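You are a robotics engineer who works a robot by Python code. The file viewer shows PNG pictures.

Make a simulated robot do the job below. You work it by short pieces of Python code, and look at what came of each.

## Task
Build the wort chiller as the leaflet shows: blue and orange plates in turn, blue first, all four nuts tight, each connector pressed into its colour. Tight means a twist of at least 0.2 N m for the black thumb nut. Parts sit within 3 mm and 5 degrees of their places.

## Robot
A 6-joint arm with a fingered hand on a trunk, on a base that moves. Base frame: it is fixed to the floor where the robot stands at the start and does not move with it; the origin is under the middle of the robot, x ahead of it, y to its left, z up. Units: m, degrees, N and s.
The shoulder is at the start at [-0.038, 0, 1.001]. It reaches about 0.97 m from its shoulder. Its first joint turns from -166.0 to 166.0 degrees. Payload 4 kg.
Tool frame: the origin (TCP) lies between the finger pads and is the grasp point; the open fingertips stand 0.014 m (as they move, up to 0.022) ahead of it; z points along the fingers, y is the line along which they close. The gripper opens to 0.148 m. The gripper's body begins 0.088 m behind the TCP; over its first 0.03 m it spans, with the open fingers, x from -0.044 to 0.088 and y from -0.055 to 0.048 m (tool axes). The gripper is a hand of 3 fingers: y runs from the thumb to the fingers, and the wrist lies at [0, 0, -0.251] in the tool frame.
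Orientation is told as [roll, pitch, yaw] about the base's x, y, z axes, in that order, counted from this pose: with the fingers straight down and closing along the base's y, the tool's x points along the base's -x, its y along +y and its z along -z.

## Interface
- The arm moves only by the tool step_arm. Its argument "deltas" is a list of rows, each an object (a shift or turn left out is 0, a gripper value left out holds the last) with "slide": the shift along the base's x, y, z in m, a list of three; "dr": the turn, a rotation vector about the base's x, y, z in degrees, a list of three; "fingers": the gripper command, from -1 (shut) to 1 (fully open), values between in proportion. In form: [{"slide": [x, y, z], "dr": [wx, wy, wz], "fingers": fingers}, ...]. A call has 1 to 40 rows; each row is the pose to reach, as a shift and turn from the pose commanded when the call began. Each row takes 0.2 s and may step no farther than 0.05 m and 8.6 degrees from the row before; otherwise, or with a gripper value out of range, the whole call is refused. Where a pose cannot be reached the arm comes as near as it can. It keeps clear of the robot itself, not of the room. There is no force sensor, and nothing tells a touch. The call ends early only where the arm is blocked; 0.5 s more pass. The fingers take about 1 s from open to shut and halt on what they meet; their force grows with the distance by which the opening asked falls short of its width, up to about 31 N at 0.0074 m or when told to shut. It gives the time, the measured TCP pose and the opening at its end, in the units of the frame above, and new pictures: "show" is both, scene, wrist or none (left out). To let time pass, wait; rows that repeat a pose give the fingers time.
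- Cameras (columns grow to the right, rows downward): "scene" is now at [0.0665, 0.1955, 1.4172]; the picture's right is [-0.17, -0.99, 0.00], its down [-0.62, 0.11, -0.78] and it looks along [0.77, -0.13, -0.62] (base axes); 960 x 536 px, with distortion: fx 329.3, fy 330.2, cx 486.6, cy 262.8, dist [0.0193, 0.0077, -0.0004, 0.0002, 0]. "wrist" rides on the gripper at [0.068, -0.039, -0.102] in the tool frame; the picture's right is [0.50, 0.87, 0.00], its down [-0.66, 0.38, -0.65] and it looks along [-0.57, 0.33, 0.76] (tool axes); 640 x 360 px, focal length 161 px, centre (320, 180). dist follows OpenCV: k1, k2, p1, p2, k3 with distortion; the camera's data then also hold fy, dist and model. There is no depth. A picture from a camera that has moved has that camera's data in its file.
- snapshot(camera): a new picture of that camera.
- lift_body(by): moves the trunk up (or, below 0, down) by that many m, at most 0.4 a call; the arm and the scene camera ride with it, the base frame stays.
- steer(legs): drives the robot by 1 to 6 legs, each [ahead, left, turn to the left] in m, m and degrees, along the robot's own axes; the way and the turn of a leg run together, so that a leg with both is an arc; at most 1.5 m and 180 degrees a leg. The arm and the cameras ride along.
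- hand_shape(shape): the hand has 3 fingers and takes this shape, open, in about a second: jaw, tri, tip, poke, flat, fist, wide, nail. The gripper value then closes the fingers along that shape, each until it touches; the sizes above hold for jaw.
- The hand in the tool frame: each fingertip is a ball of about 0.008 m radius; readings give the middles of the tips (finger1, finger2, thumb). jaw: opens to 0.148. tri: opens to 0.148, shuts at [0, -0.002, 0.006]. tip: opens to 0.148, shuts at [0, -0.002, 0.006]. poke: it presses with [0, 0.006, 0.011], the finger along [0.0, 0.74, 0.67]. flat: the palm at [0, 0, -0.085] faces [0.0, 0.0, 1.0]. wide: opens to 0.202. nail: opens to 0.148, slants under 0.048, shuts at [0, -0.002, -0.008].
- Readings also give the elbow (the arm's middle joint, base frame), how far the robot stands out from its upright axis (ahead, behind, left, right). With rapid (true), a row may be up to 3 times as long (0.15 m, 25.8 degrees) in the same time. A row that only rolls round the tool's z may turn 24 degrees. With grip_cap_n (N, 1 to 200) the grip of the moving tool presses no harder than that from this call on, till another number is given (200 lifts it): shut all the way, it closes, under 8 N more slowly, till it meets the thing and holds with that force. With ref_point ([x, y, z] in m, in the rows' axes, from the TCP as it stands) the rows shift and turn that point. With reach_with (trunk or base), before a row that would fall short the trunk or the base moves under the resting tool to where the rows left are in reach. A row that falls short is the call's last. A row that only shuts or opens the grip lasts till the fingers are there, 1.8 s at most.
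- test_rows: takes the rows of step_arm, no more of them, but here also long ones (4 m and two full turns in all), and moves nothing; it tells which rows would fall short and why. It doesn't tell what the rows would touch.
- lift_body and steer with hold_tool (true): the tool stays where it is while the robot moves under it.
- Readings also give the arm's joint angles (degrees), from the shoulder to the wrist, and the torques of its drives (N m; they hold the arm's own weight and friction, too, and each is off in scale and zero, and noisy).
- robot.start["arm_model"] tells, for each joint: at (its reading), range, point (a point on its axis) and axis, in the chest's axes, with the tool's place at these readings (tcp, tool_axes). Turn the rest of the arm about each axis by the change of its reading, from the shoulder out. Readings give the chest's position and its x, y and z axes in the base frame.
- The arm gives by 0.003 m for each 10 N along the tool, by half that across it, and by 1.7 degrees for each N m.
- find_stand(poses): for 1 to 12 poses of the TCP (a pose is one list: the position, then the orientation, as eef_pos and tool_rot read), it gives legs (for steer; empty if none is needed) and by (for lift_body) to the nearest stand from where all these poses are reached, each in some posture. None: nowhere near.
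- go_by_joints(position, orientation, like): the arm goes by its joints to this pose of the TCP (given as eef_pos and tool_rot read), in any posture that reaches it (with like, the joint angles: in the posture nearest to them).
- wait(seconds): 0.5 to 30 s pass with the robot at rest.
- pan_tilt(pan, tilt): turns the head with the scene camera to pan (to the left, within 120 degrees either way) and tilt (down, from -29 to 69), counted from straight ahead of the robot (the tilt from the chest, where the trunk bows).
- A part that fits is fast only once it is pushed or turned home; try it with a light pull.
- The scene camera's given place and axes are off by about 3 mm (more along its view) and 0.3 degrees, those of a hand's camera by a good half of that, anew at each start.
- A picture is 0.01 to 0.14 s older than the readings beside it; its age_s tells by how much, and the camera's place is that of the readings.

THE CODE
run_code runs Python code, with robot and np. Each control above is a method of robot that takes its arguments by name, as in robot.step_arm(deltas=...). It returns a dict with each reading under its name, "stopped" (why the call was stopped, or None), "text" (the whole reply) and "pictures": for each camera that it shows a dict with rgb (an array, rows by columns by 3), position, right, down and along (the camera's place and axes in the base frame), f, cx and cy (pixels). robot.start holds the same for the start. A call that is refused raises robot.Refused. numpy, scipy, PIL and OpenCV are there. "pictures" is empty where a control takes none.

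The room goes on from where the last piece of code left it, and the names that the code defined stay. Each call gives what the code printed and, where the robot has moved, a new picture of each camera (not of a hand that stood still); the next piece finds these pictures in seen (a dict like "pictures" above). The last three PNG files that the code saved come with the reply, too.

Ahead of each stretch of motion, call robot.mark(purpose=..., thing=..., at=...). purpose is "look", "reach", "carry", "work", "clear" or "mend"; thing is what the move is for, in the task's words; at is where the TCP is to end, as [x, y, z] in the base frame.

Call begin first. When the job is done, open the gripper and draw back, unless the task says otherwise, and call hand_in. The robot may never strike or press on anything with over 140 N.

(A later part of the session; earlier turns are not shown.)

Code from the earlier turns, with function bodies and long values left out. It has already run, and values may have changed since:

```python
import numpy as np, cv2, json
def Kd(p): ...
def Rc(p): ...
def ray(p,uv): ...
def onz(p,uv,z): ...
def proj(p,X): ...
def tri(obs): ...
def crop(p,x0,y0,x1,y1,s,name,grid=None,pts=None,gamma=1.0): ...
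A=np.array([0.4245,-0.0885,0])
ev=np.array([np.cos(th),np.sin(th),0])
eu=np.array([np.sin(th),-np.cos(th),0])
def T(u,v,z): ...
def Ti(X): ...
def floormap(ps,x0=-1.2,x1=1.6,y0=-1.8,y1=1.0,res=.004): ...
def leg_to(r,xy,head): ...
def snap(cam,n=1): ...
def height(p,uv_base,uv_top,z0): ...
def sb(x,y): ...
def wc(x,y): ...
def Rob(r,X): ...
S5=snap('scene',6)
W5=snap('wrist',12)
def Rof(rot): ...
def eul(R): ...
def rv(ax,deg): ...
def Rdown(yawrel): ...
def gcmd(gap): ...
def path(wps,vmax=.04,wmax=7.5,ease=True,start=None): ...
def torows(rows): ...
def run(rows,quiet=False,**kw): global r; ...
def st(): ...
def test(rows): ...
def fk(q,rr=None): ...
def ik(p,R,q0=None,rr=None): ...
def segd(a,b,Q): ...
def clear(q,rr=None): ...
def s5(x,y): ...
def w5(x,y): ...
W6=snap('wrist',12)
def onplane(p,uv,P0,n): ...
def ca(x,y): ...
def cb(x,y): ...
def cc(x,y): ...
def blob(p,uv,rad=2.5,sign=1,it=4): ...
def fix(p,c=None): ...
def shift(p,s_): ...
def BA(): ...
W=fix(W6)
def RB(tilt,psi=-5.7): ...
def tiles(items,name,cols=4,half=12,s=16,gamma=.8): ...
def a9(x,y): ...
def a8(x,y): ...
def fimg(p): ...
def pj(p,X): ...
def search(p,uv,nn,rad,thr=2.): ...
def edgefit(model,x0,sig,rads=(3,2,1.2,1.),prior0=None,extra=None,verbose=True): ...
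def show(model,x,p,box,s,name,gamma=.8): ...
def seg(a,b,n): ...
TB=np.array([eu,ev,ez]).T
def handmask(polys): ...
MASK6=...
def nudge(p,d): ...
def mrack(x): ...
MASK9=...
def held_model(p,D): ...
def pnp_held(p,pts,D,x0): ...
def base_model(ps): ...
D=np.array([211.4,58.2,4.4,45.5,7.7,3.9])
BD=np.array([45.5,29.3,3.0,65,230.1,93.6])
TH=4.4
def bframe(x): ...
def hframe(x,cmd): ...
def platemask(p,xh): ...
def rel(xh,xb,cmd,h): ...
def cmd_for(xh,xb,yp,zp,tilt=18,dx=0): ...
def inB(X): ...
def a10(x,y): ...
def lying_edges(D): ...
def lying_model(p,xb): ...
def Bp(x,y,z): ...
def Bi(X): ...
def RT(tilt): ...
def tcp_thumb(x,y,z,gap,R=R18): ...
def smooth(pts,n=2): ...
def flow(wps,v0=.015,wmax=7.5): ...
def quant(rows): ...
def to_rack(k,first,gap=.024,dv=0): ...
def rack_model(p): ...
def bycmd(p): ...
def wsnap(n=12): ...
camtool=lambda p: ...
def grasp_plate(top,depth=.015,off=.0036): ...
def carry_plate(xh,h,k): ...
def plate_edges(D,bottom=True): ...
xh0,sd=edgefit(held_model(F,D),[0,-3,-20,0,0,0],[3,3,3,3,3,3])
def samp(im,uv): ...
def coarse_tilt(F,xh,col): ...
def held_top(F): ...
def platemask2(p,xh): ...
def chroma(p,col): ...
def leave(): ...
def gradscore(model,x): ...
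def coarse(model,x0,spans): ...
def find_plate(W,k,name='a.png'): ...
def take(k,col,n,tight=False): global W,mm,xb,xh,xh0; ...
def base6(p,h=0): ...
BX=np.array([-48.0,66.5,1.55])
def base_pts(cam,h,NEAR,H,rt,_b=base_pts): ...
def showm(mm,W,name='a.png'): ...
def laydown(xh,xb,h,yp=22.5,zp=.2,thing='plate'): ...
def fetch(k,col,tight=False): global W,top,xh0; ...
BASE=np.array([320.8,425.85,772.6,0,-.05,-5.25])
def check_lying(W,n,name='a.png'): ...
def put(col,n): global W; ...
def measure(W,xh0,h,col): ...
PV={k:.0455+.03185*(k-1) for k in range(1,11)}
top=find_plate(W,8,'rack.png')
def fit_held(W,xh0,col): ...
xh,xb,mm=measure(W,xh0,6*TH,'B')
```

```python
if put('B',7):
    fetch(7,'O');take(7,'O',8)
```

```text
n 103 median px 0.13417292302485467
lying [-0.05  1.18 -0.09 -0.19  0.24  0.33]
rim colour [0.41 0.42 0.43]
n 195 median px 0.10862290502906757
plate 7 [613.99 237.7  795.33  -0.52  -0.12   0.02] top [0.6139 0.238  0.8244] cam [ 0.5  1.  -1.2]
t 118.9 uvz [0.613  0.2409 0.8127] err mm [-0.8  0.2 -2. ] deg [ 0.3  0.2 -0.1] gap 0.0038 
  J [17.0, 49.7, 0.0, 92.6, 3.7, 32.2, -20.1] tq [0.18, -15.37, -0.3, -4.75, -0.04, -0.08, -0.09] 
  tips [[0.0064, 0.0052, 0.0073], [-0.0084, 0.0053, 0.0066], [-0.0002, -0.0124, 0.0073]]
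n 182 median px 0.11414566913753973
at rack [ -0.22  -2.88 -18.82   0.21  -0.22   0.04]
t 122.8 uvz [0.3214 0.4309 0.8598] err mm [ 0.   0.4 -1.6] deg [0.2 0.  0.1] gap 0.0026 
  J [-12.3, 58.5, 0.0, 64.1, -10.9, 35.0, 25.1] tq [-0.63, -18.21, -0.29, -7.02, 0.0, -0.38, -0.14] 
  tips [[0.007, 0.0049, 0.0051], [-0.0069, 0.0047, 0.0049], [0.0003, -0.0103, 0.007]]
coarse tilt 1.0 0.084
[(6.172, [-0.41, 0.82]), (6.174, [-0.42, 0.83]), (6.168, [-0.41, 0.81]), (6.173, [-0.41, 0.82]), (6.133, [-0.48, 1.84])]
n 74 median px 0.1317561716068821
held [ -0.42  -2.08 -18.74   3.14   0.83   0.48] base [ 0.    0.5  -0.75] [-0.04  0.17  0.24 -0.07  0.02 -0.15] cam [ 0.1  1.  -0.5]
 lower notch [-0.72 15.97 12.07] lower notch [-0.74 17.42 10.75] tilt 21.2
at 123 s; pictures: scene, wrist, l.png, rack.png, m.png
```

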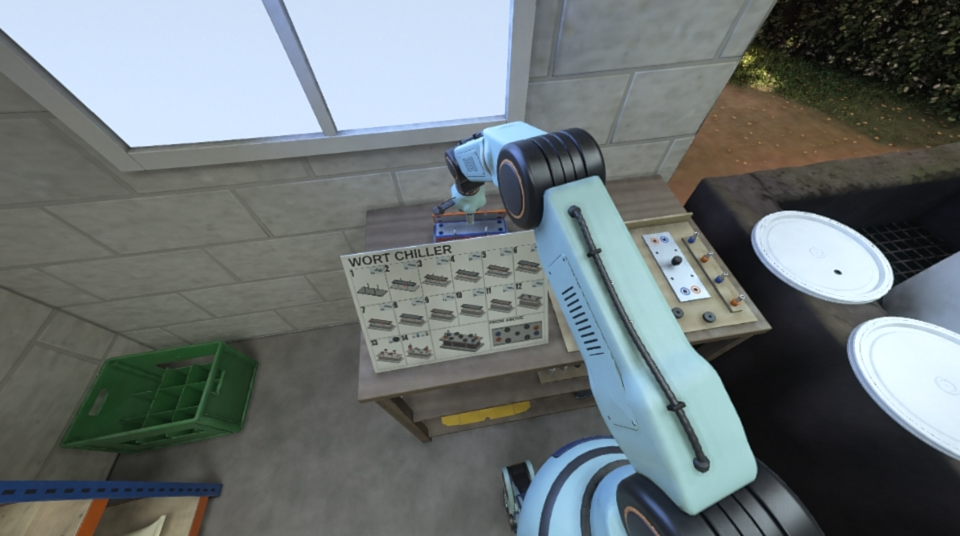

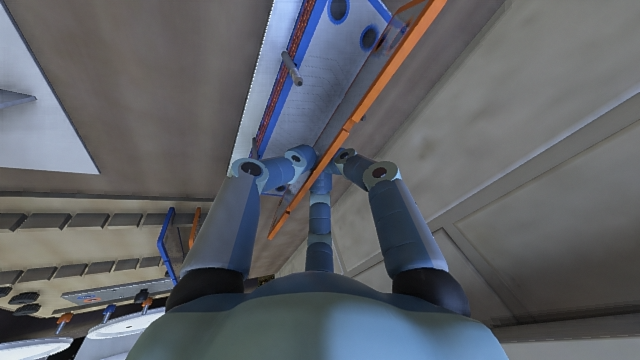

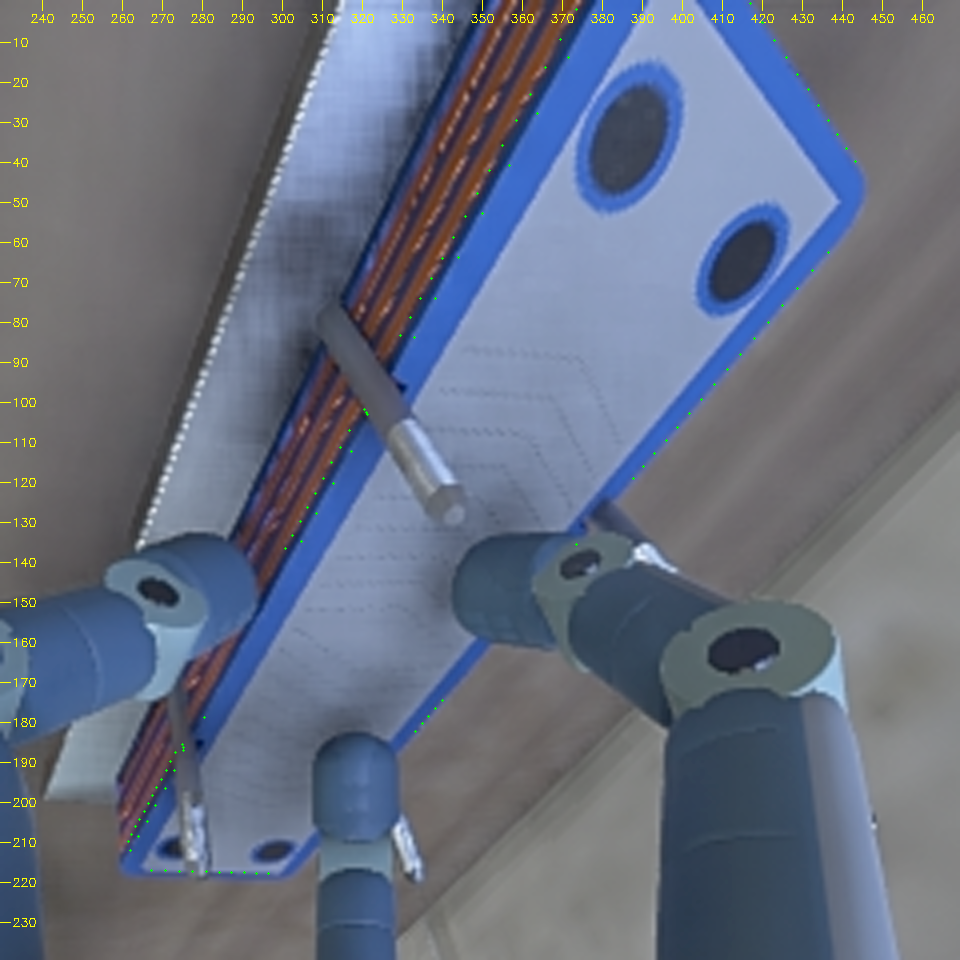

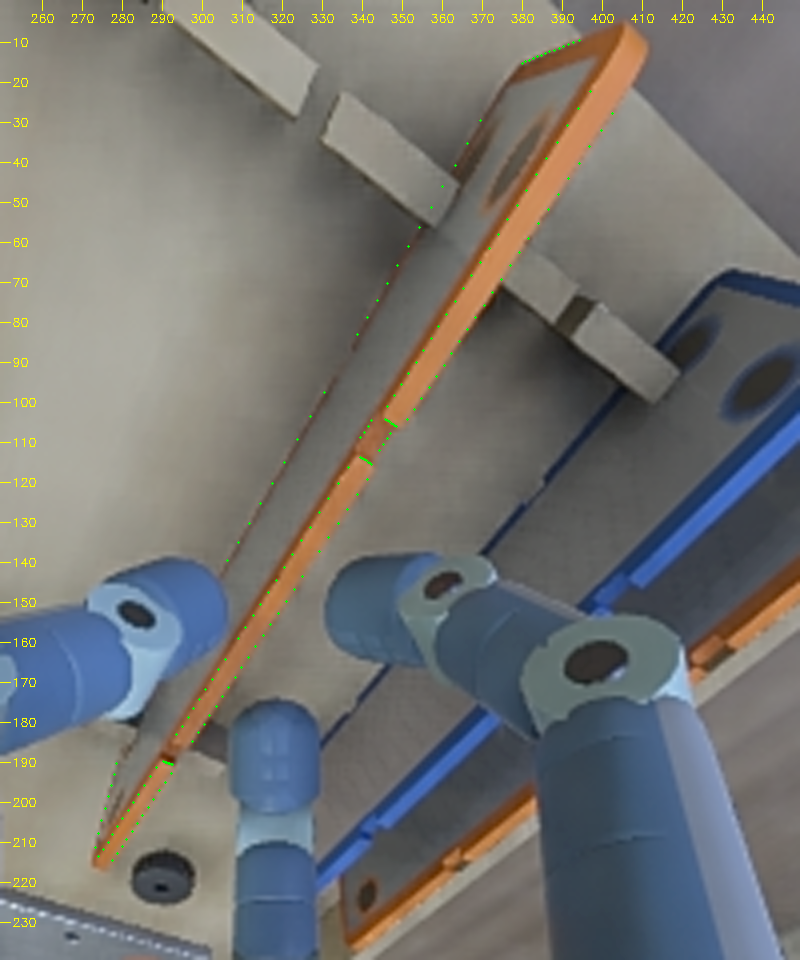

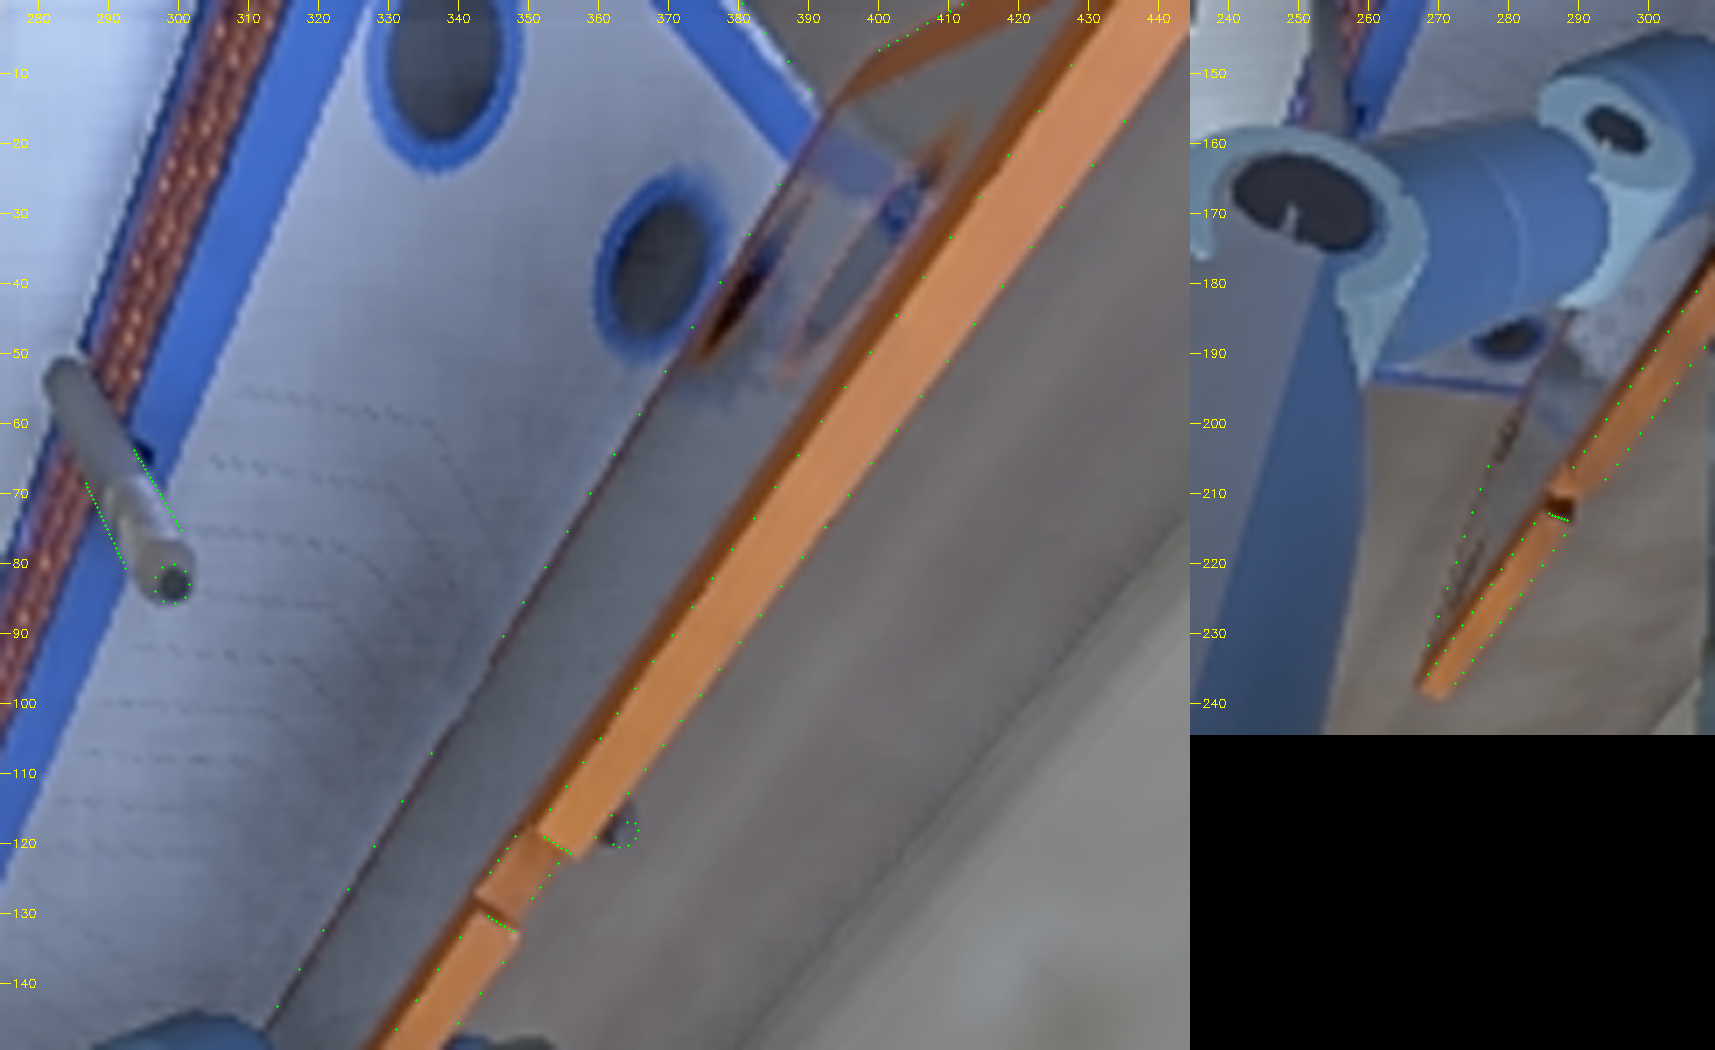

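```python
if put('O',8):
    fetch(9,'B');take(9,'B',9)
```

```text
n 101 median px 0.11840787351589215
lying [-0.99  1.13 -0.37  0.42  0.44  0.02]
rim colour [0.32 0.32 0.35]
n 197 median px 0.12213621495943952
plate 9 [613.99 300.55 794.39  -0.16  -0.1    0.07] top [0.6139 0.3006 0.8235] cam [0.8 2.9 0.1]
t 130.4 uvz [0.6137 0.3042 0.8127] err mm [-0.   0.2 -1.5] deg [-0.2  0.  -0.1] gap 0.0055 
  J [15.2, 56.4, 0.0, 76.1, 2.2, 42.1, -16.7] tq [0.32, -17.12, -0.29, -5.45, -0.04, -0.15, -0.11] 
  tips [[0.0055, 0.0053, 0.0058], [-0.0085, 0.0048, 0.0045], [-0.0004, -0.0127, 0.0064]]
n 176 median px 0.12460011843001366
at rack [  0.45  -3.06 -19.66   1.05  -0.11   0.05]
t 134.2 uvz [0.321  0.4329 0.8667] err mm [0.3 2.7 0.1] deg [-0.2 -0.1 -0. ] gap 0.0052 
  J [-12.3, 58.3, 0.0, 63.2, -10.7, 36.3, 24.9] tq [-0.5, -18.88, -0.35, -6.6, -0.02, -0.41, -0.13] 
  tips [[0.0041, 0.0041, 0.0053], [-0.0065, 0.0049, 0.005], [-0.0003, -0.0108, 0.0064]]
coarse tilt 1.25 0.048
[(6.204, [-0.23, 1.11]), (6.204, [-0.24, 1.12]), (6.204, [-0.22, 1.09]), (6.203, [-0.23, 1.1]), (6.208, [-0.23, 1.1])]
n 67 median px 0.24277137487003614
held [ -0.23  -2.67 -18.75   2.39   1.1    0.52] base [-0.5 -2.   1.5] [-0.67 -1.75  1.08  0.12  0.14  0.09] cam [-0.   3.2  1.3]
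 lower notch [-0.85 17.04 11.68] lower notch [-0.87 18.23 10.33] tilt 20.3
at 134 s; pictures: scene, wrist, l.png, rack.png, m.png
```

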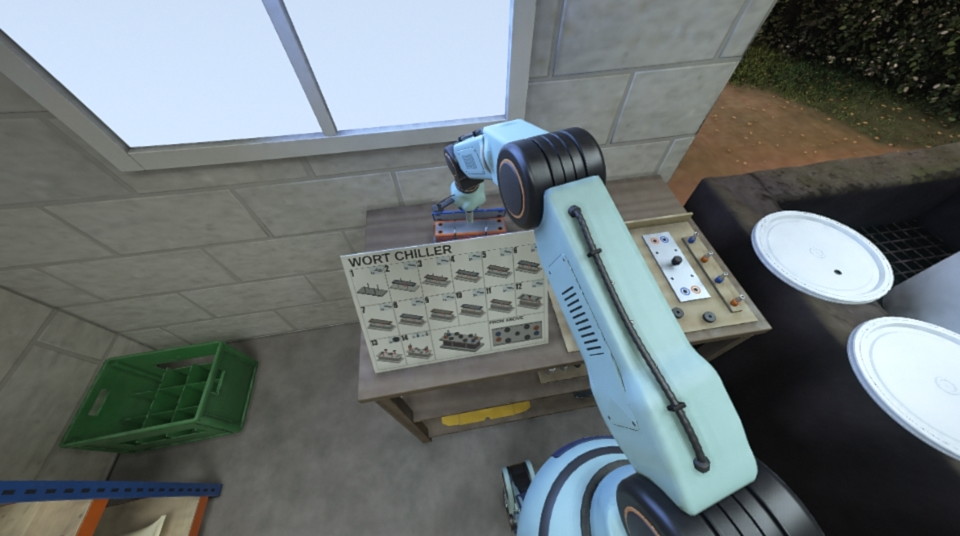

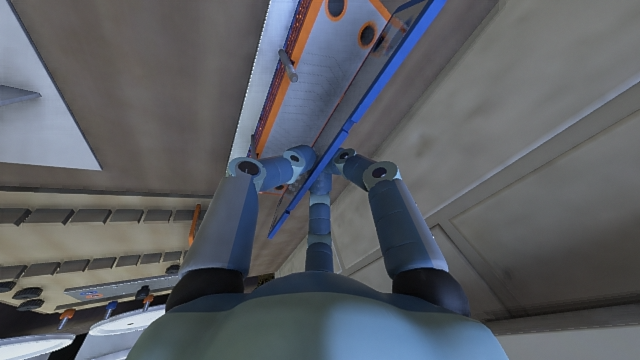

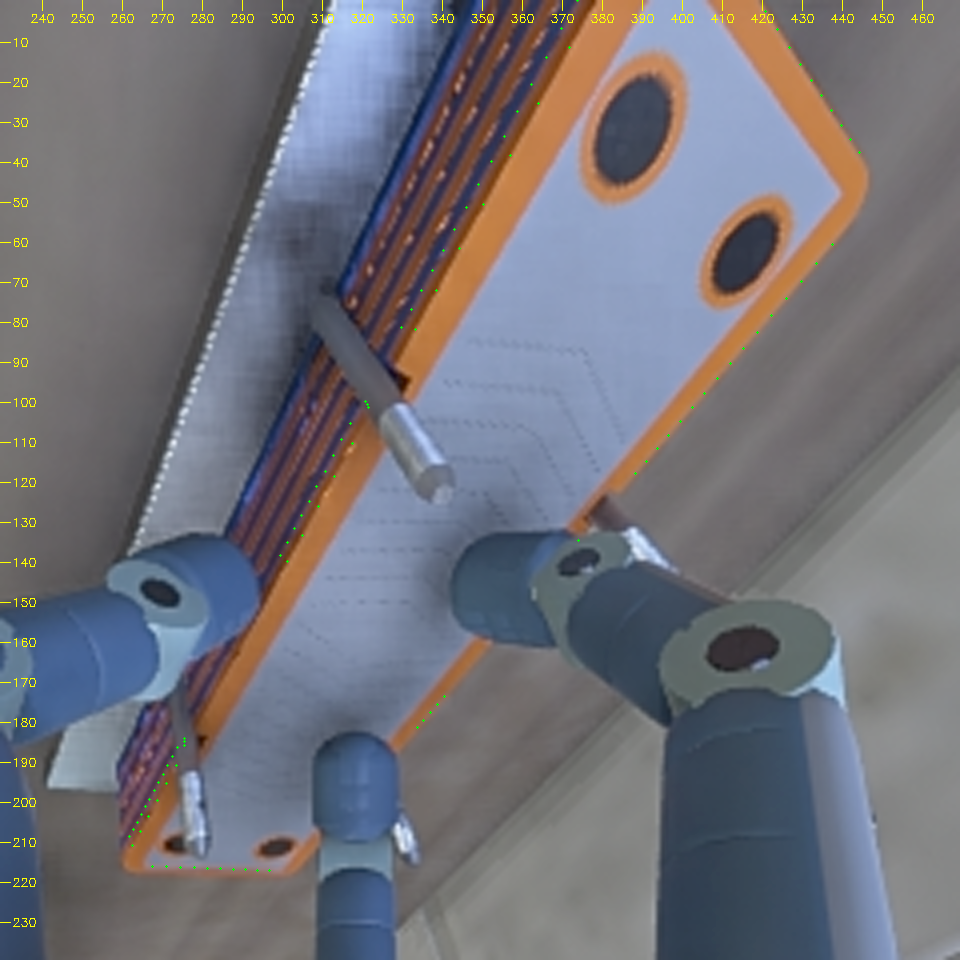

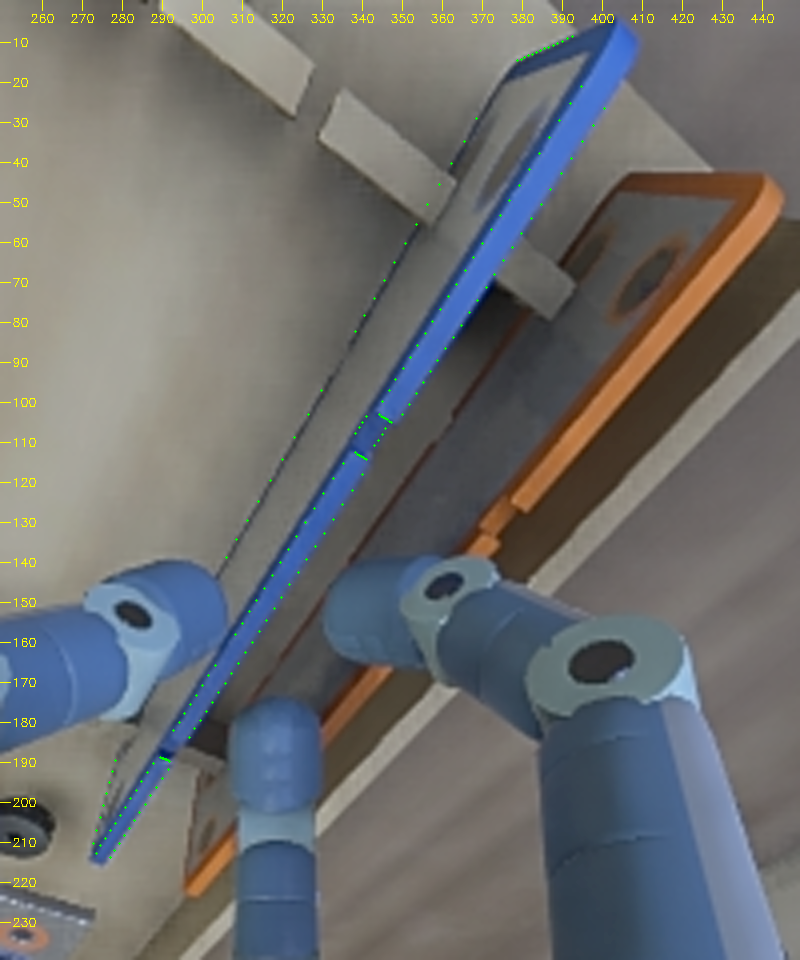

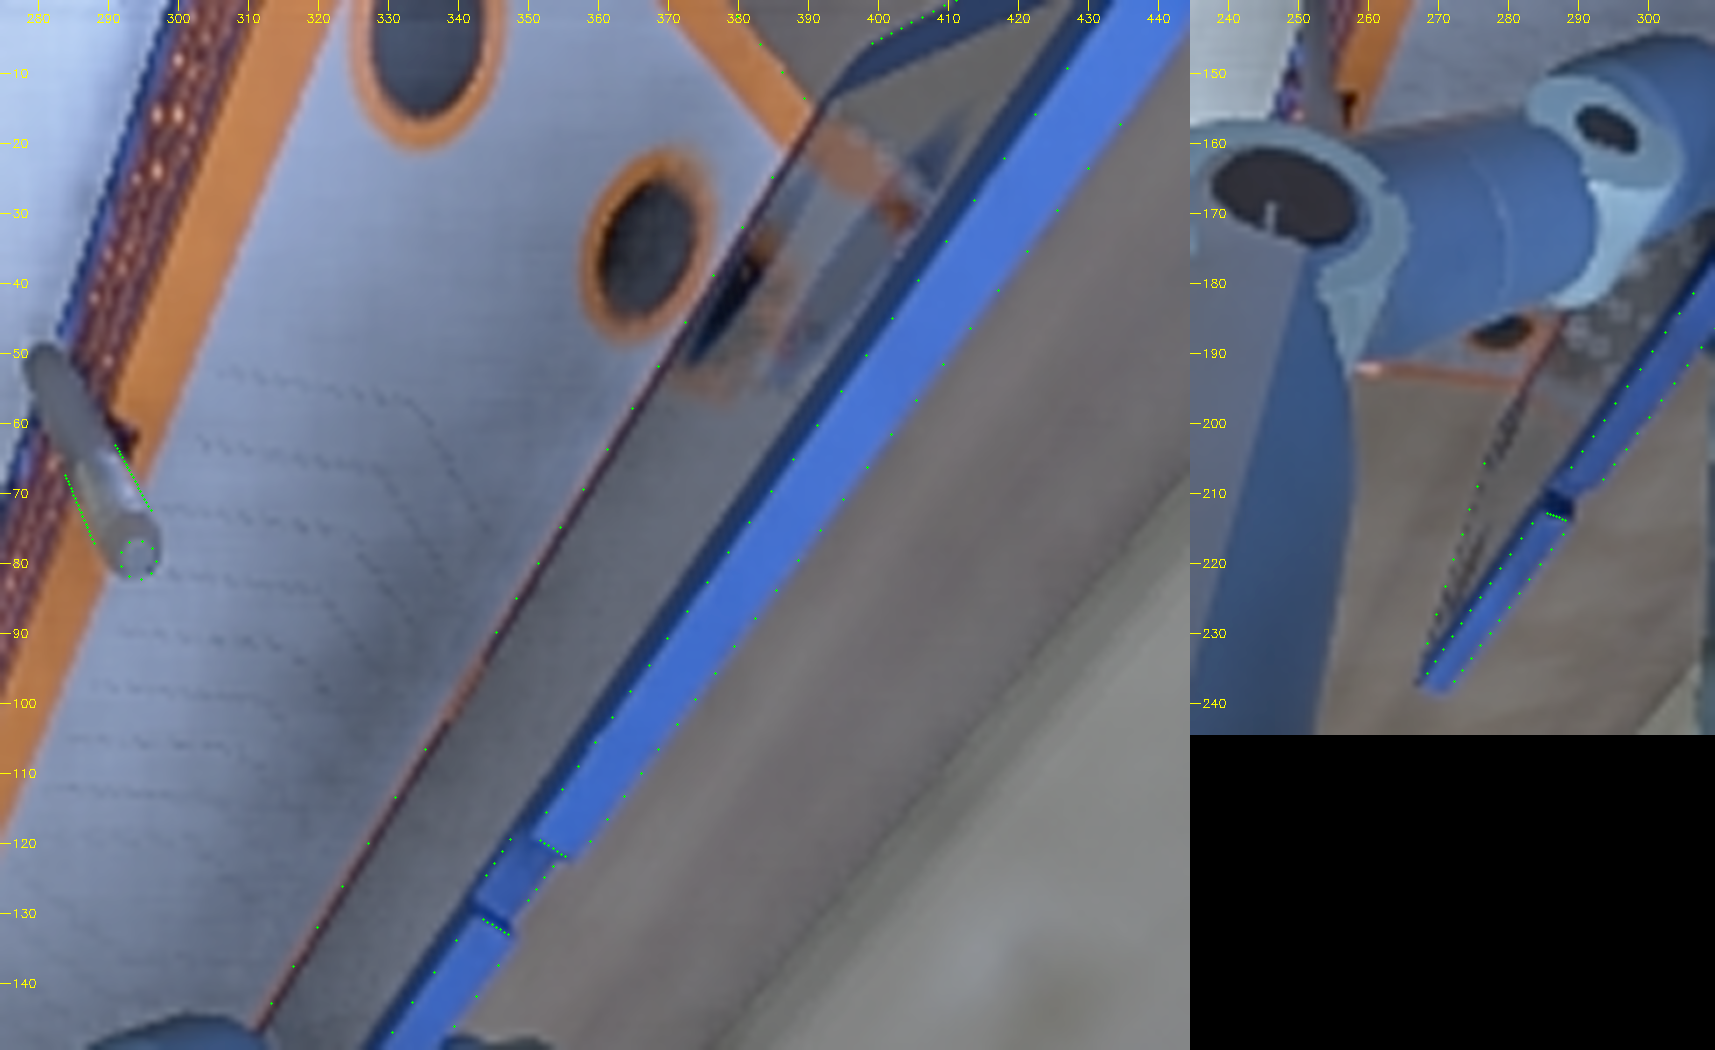

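```python
def base_pts(cam,h,NEAR,H,rt):
    a,b,rr,_,BL,BW=BD;E=[]
    for sx in(-1,1):
        for sy in(-1,1):
            o=np.array([sx*a,sy*b,0]);d=cam-o;d[2]=0;dist=np.linalg.norm(d);d/=dist;n=np.array([-d[1],d[0],0]);k=rr/dist
            for sg in(-1,1):
                w=rr*(k*d+sg*n*np.sqrt(1-k*k));z0=2 if (sy<0 and w[1]<.3) else h+2
                E.append(seg(o+w+[0,0,z0],o+w+[0,0,60],max(4,int((60-z0)/2.5))))
            an=np.radians([-50,-25,0,25,50]);cs,sn=np.cos(an)[:,None],np.sin(an)[:,None]
            if sy<0: E.append((o+rr*(cs*d+sn*n),-sn*d+cs*n))
            an=np.radians(np.arange(0,360,40));cs,sn=np.cos(an)[:,None],np.sin(an)[:,None]
            E.append((o+[0,0,H]+rt*(cs*d+sn*n),-sn*d+cs*n))
    E+=[seg((-BL/2+2,NEAR,0),(BL/2-2,NEAR,0),20),seg((BL/2,-BW/2+2,0),(BL/2,-30,0),4),seg((-BL/2,-BW/2+2,0),(-BL/2,BW/2-2 if h<30 else -30,0),12)]
    return np.vstack([e[0] for e in E])*1e-3,np.vstack([e[1] for e in E])
def base6(p,h=0):
    c0,R0_=bframe(BASE);P,Tn=base_pts(R0_.T@(p['position']-c0)*1e3,h,*BX)
    def m(x):
        c,R=bframe(x);return [(p,c+P@R.T,Tn@R.T,1)]
    return m
def measure(W,xh0,h,col):
    F,mh,xh=fit_held(W,xh0,col)
    B=dict(F);B['mask']=platemask2(F,xh);mb=base6(B,h)
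    e=-(camtool(W)+1e3*(W['meas'][0]-W['cmd'][0])@TB)/2*.7;pr=BASE+np.r_[e,0,0,0]
    x0=coarse(mb,pr,{0:np.arange(-2,2.1,.5),1:np.arange(-2,2.1,.5),2:np.arange(-1.5,1.6,.75)})
    xb,sb_=edgefit(mb,x0,[.8,.8,.8,.12,.12,.15],rads=(1.2,1,1),prior0=pr)
    print('held',xh.round(2),'base',e.round(1),(x0-BASE)[:3],(xb-BASE).round(2),sb_.round(2))
    rel(xh,xb,W['cmd'],h)
    return xh,xb,(lambda x:mh(xh)+mb(xb))
xh,xb,mm=measure(W,xh0,8*TH,'B');show(mm,None,W,(225,0,400,170),7,'m.png');
```

```text
coarse tilt 1.25 0.048
[(6.204, [-0.23, 1.11]), (6.204, [-0.24, 1.12]), (6.204, [-0.22, 1.09]), (6.203, [-0.23, 1.1]), (6.208, [-0.23, 1.1])]
n 77 median px 0.13400859748810368
held [ -0.23  -2.67 -18.75   2.39   1.1    0.52] base [-0.1 -2.  -0.5] [-0.1026 -1.5493 -1.2322] [-0.16 -1.65 -0.62 -0.03  0.   -0.03] [0.13 0.07 0.41 0.09 0.08 0.06]
 lower notch [-1.27 16.68 13.55] lower notch [-1.3  18.06 11.97] tilt 20.4
at 134 s; pictures: m.png
```

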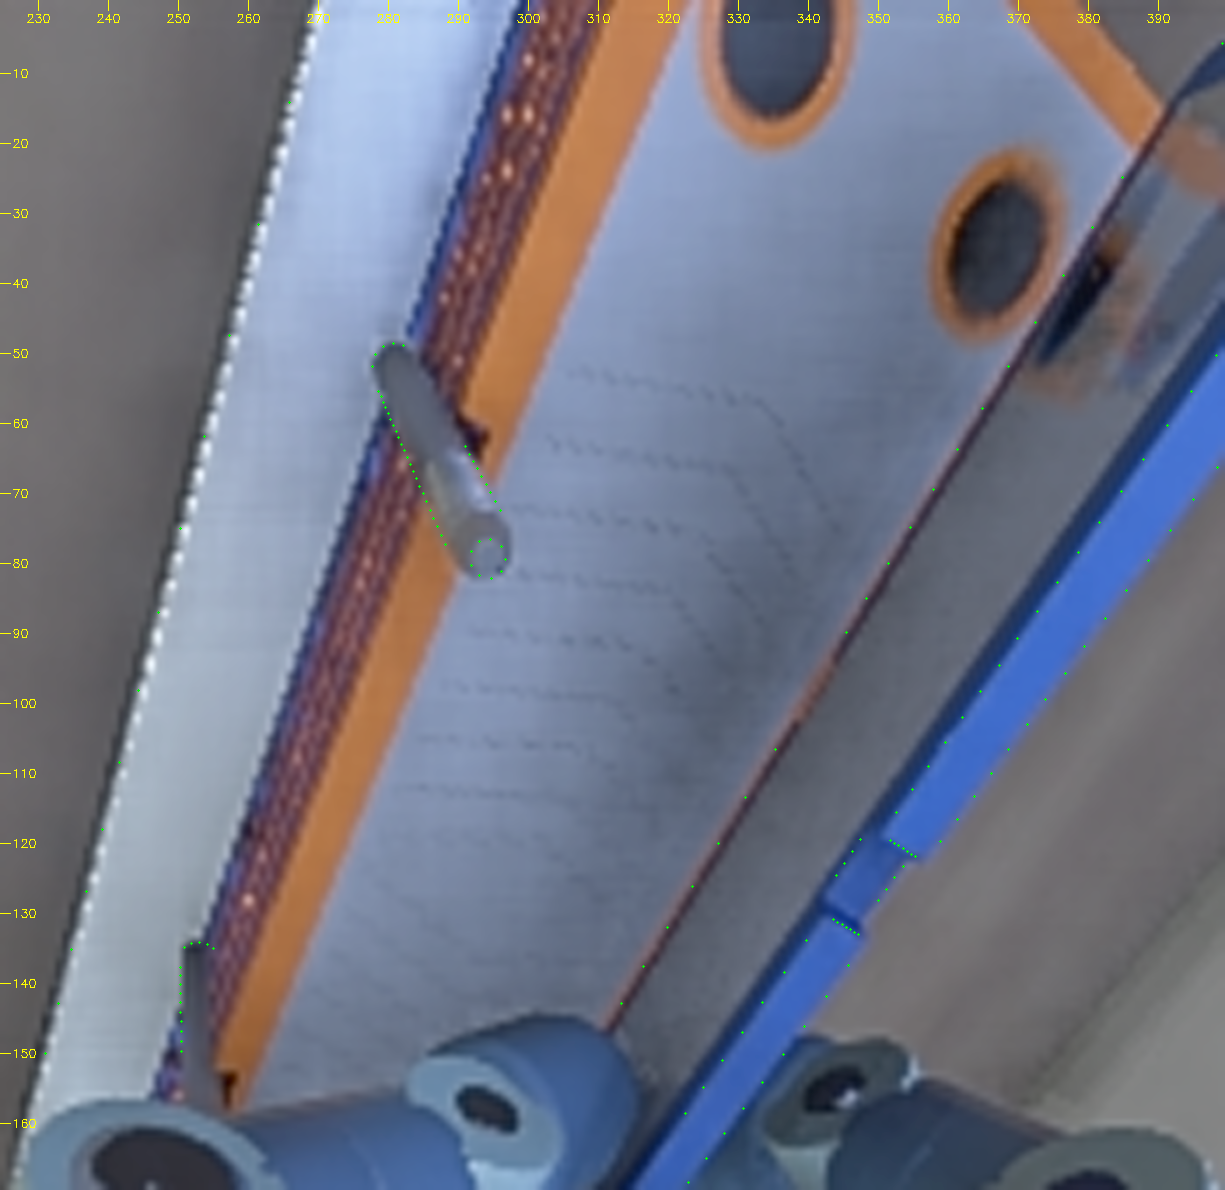

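```python
def vz(obs):
    A_=[];b_=[]
    for p,uv in obs:
        p=fix(p);n=np.cross(ray(p,uv),eu);n/=np.linalg.norm(n);A_.append([n@ev,n[2]]);b_.append(n@(p['position']-A))
    return np.linalg.lstsq(np.array(A_),np.array(b_),rcond=None)[0]
wall=vz([(S5,s5(1085,52)),(W5,w5(625,1107)),(W6,(1462/2.5,463/2.5))]);print('wall top v,z',wall)
ok9=put('B',9)
```

```text
wall top v,z [0.3661 0.7992]
n 105 median px 0.12804767300047504
lying [-1.3   2.02 -0.47  0.83  0.02  0.01]
rim colour [0.41 0.42 0.43]
at 137 s; pictures: scene, wrist, l.png
```

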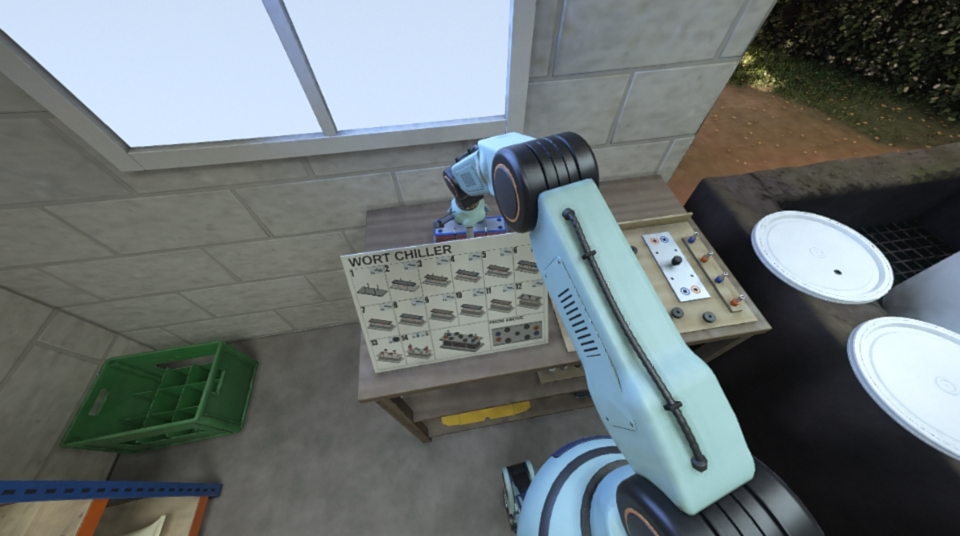

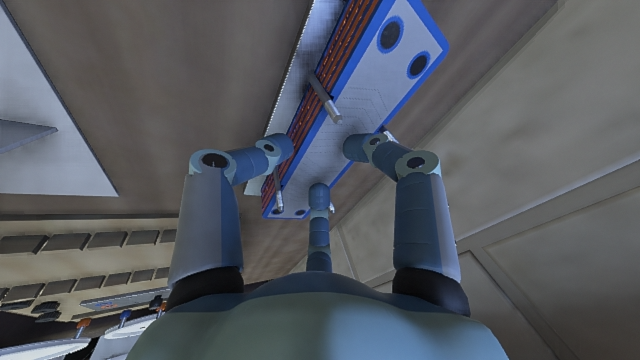

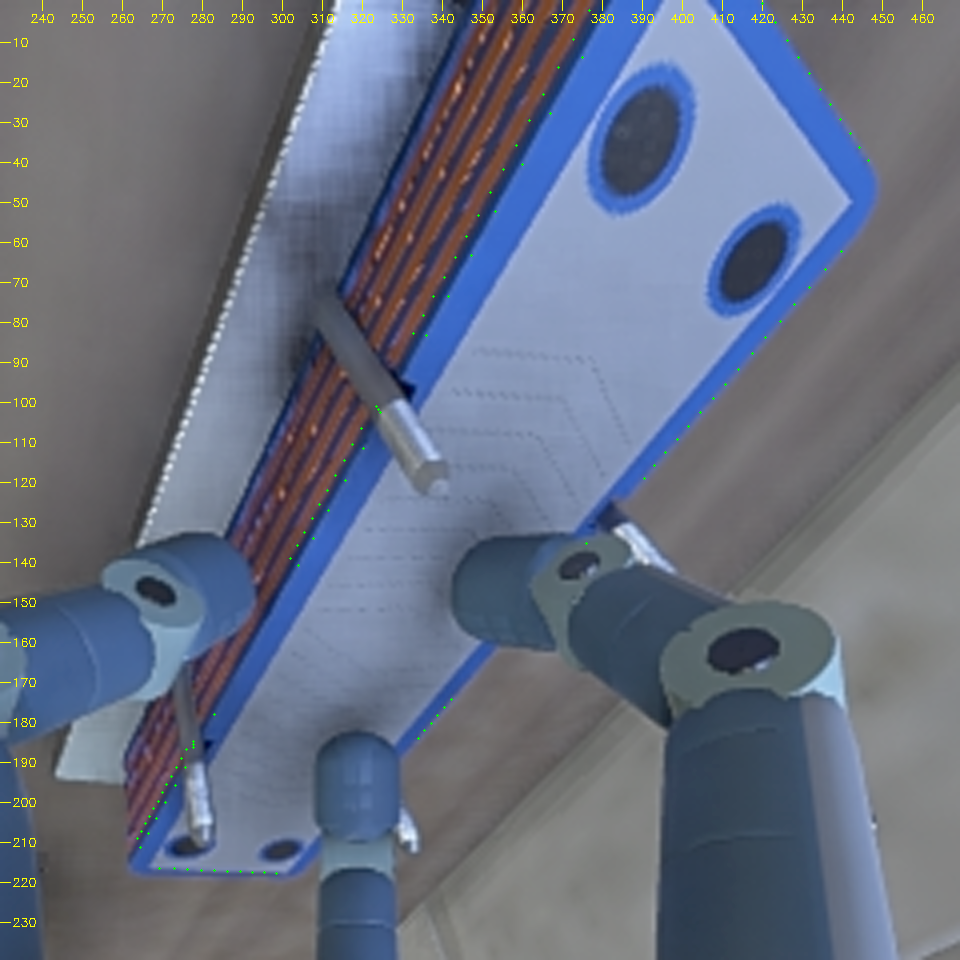

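```python
fetch(10,'O');W10r=W;take(10,'O',10)
```

```text
n 192 median px 0.0716362349267079
plate 10 [614.38 333.42 794.95  -0.33   0.07  -0.12] top [0.6144 0.3336 0.824 ] cam [ 0.4 -0.2  0.2]
t 141.7 uvz [0.6144 0.3374 0.8149] err mm [0.4 1.1 0.4] deg [ 0.2 -0.   0. ] gap 0.0052 
  J [14.4, 60.5, 0.0, 66.5, 1.9, 47.4, -15.8] tq [0.36, -17.22, -0.35, -5.62, -0.1, 0.09, -0.07] 
  tips [[0.007, 0.0055, 0.0065], [-0.0099, 0.006, 0.0057], [-0.0003, -0.014, 0.0058]]
n 182 median px 0.11573511711761911
at rack [ -0.07  -3.14 -19.87   0.91   0.11  -0.09]
t 145.3 uvz [0.3188 0.4313 0.8703] err mm [-2.3  1.1 -0.9] deg [ 0.   0.2 -0.2] gap 0.0045 
  J [-12.6, 57.6, 0.0, 64.1, -11.2, 36.1, 25.6] tq [-0.77, -18.96, -0.35, -6.7, -0.1, -0.4, -0.08] 
  tips [[0.0058, 0.0037, 0.0055], [-0.006, 0.0039, 0.0046], [0.0003, -0.012, 0.0055]]
coarse tilt -0.75 0.089
[(5.852, [-0.07, -0.07]), (5.834, [-0.09, -0.12]), (6.122, [-0.08, 0.45]), (6.117, [-0.08, 0.45]), (6.119, [-0.08, 0.44])]
n 72 median px 0.12611053365262878
held [ -0.08  -3.07 -23.24   1.18   0.45   0.25] base [ 0.9 -0.6  0.4] [ 1.9102 -0.1028  0.3924] [ 1.88 -0.14  0.66 -0.07 -0.01  0.04] [0.14 0.07 0.4  0.09 0.08 0.06]
 lower notch [-2.02 15.68  7.3 ] lower notch [-2.02 16.3   6.95] tilt 19.3
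at 145 s; pictures: scene, wrist, rack.png, m.png
```

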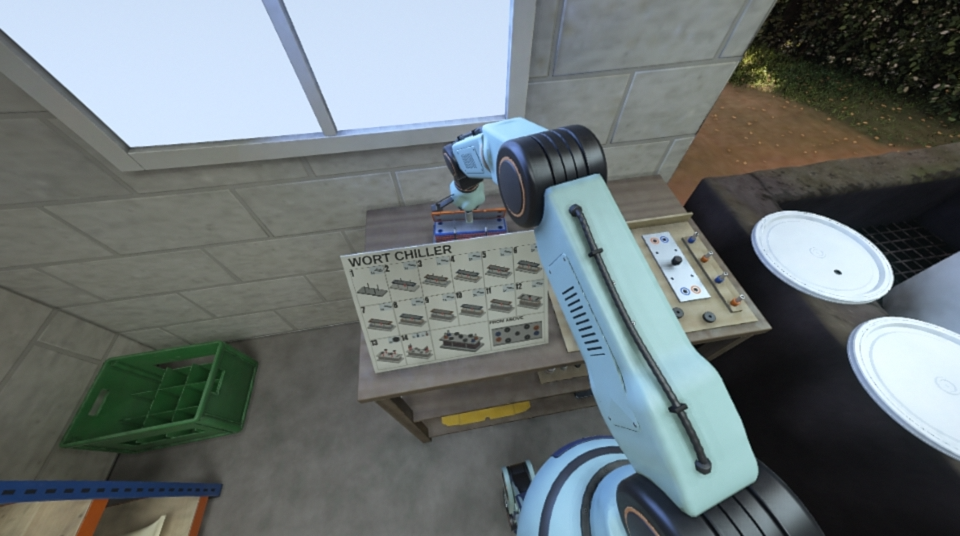

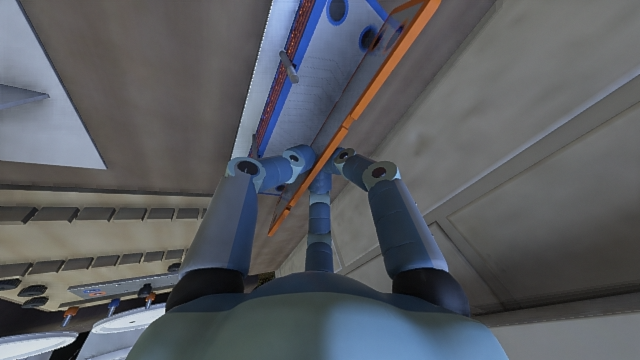

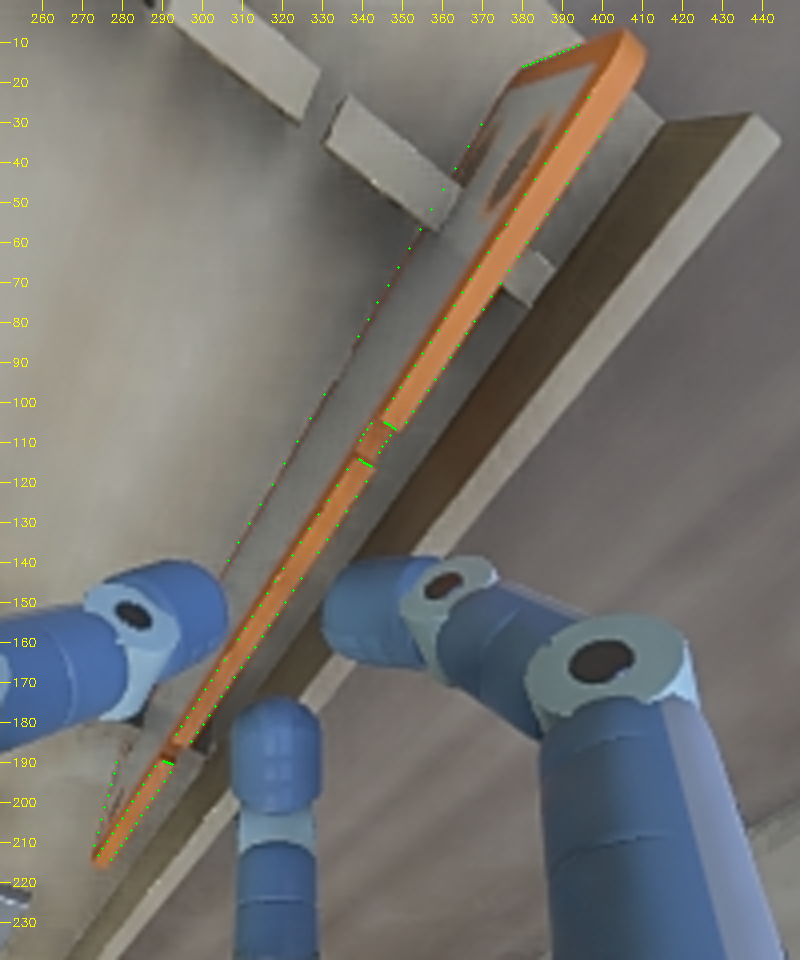

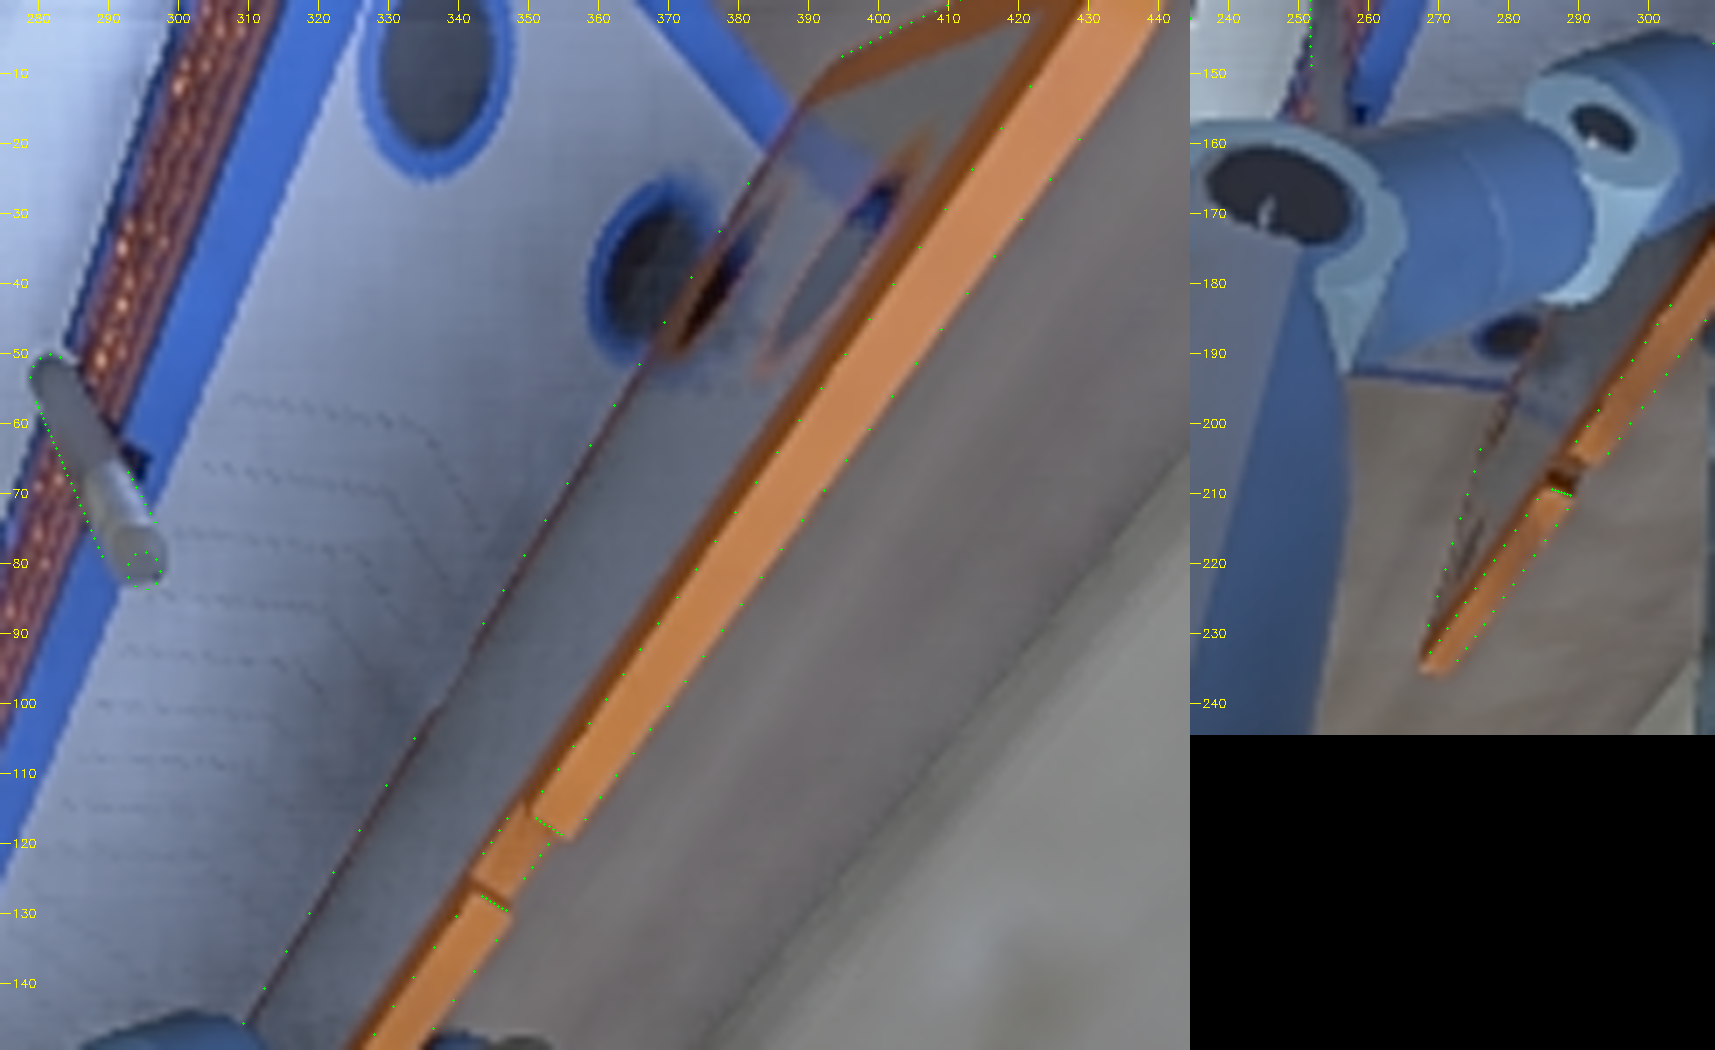

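```python
xb=BASE+(xb-BASE)*.55/.7
print(put('O',10));Wst=W
F=fix(W);F['mask']=MASK6;mb=base6(F,10*TH);x,sd=edgefit(mb,BASE,[.7,.7,.7,.15,.15,.15],rads=(2,1.5,1.2,1));print((x-BASE).round(2));st()
S11=snap('scene',8);crop(S11,600,205,770,340,9,'a.png',grid=10)
```

```text
n 103 median px 0.12636987022006582
lying [0.65 1.33 0.31 0.92 0.29 0.18]
rim colour [0.31 0.31 0.34]
True
n 80 median px 0.246331985281826
[ 0.89  0.1   0.05 -0.04  0.01 -0.13]
t 147.9 uvz [0.3194 0.4127 0.8357] err mm [-1.2  0.1 -0.8] deg [ 0.  -0.1 -0.2] gap 0.0456 
  J [-13.1, 58.7, 0.0, 68.7, -14.4, 30.9, 29.7] tq [-0.66, -17.78, -0.31, -6.26, 0.0, -0.24, -0.13] 
  tips [[0.0262, 0.0147, 0.0057], [-0.0259, 0.0153, 0.0058], [0.0009, -0.0308, 0.0056]]
at 148 s; pictures: scene, wrist, l.png, a.png
```

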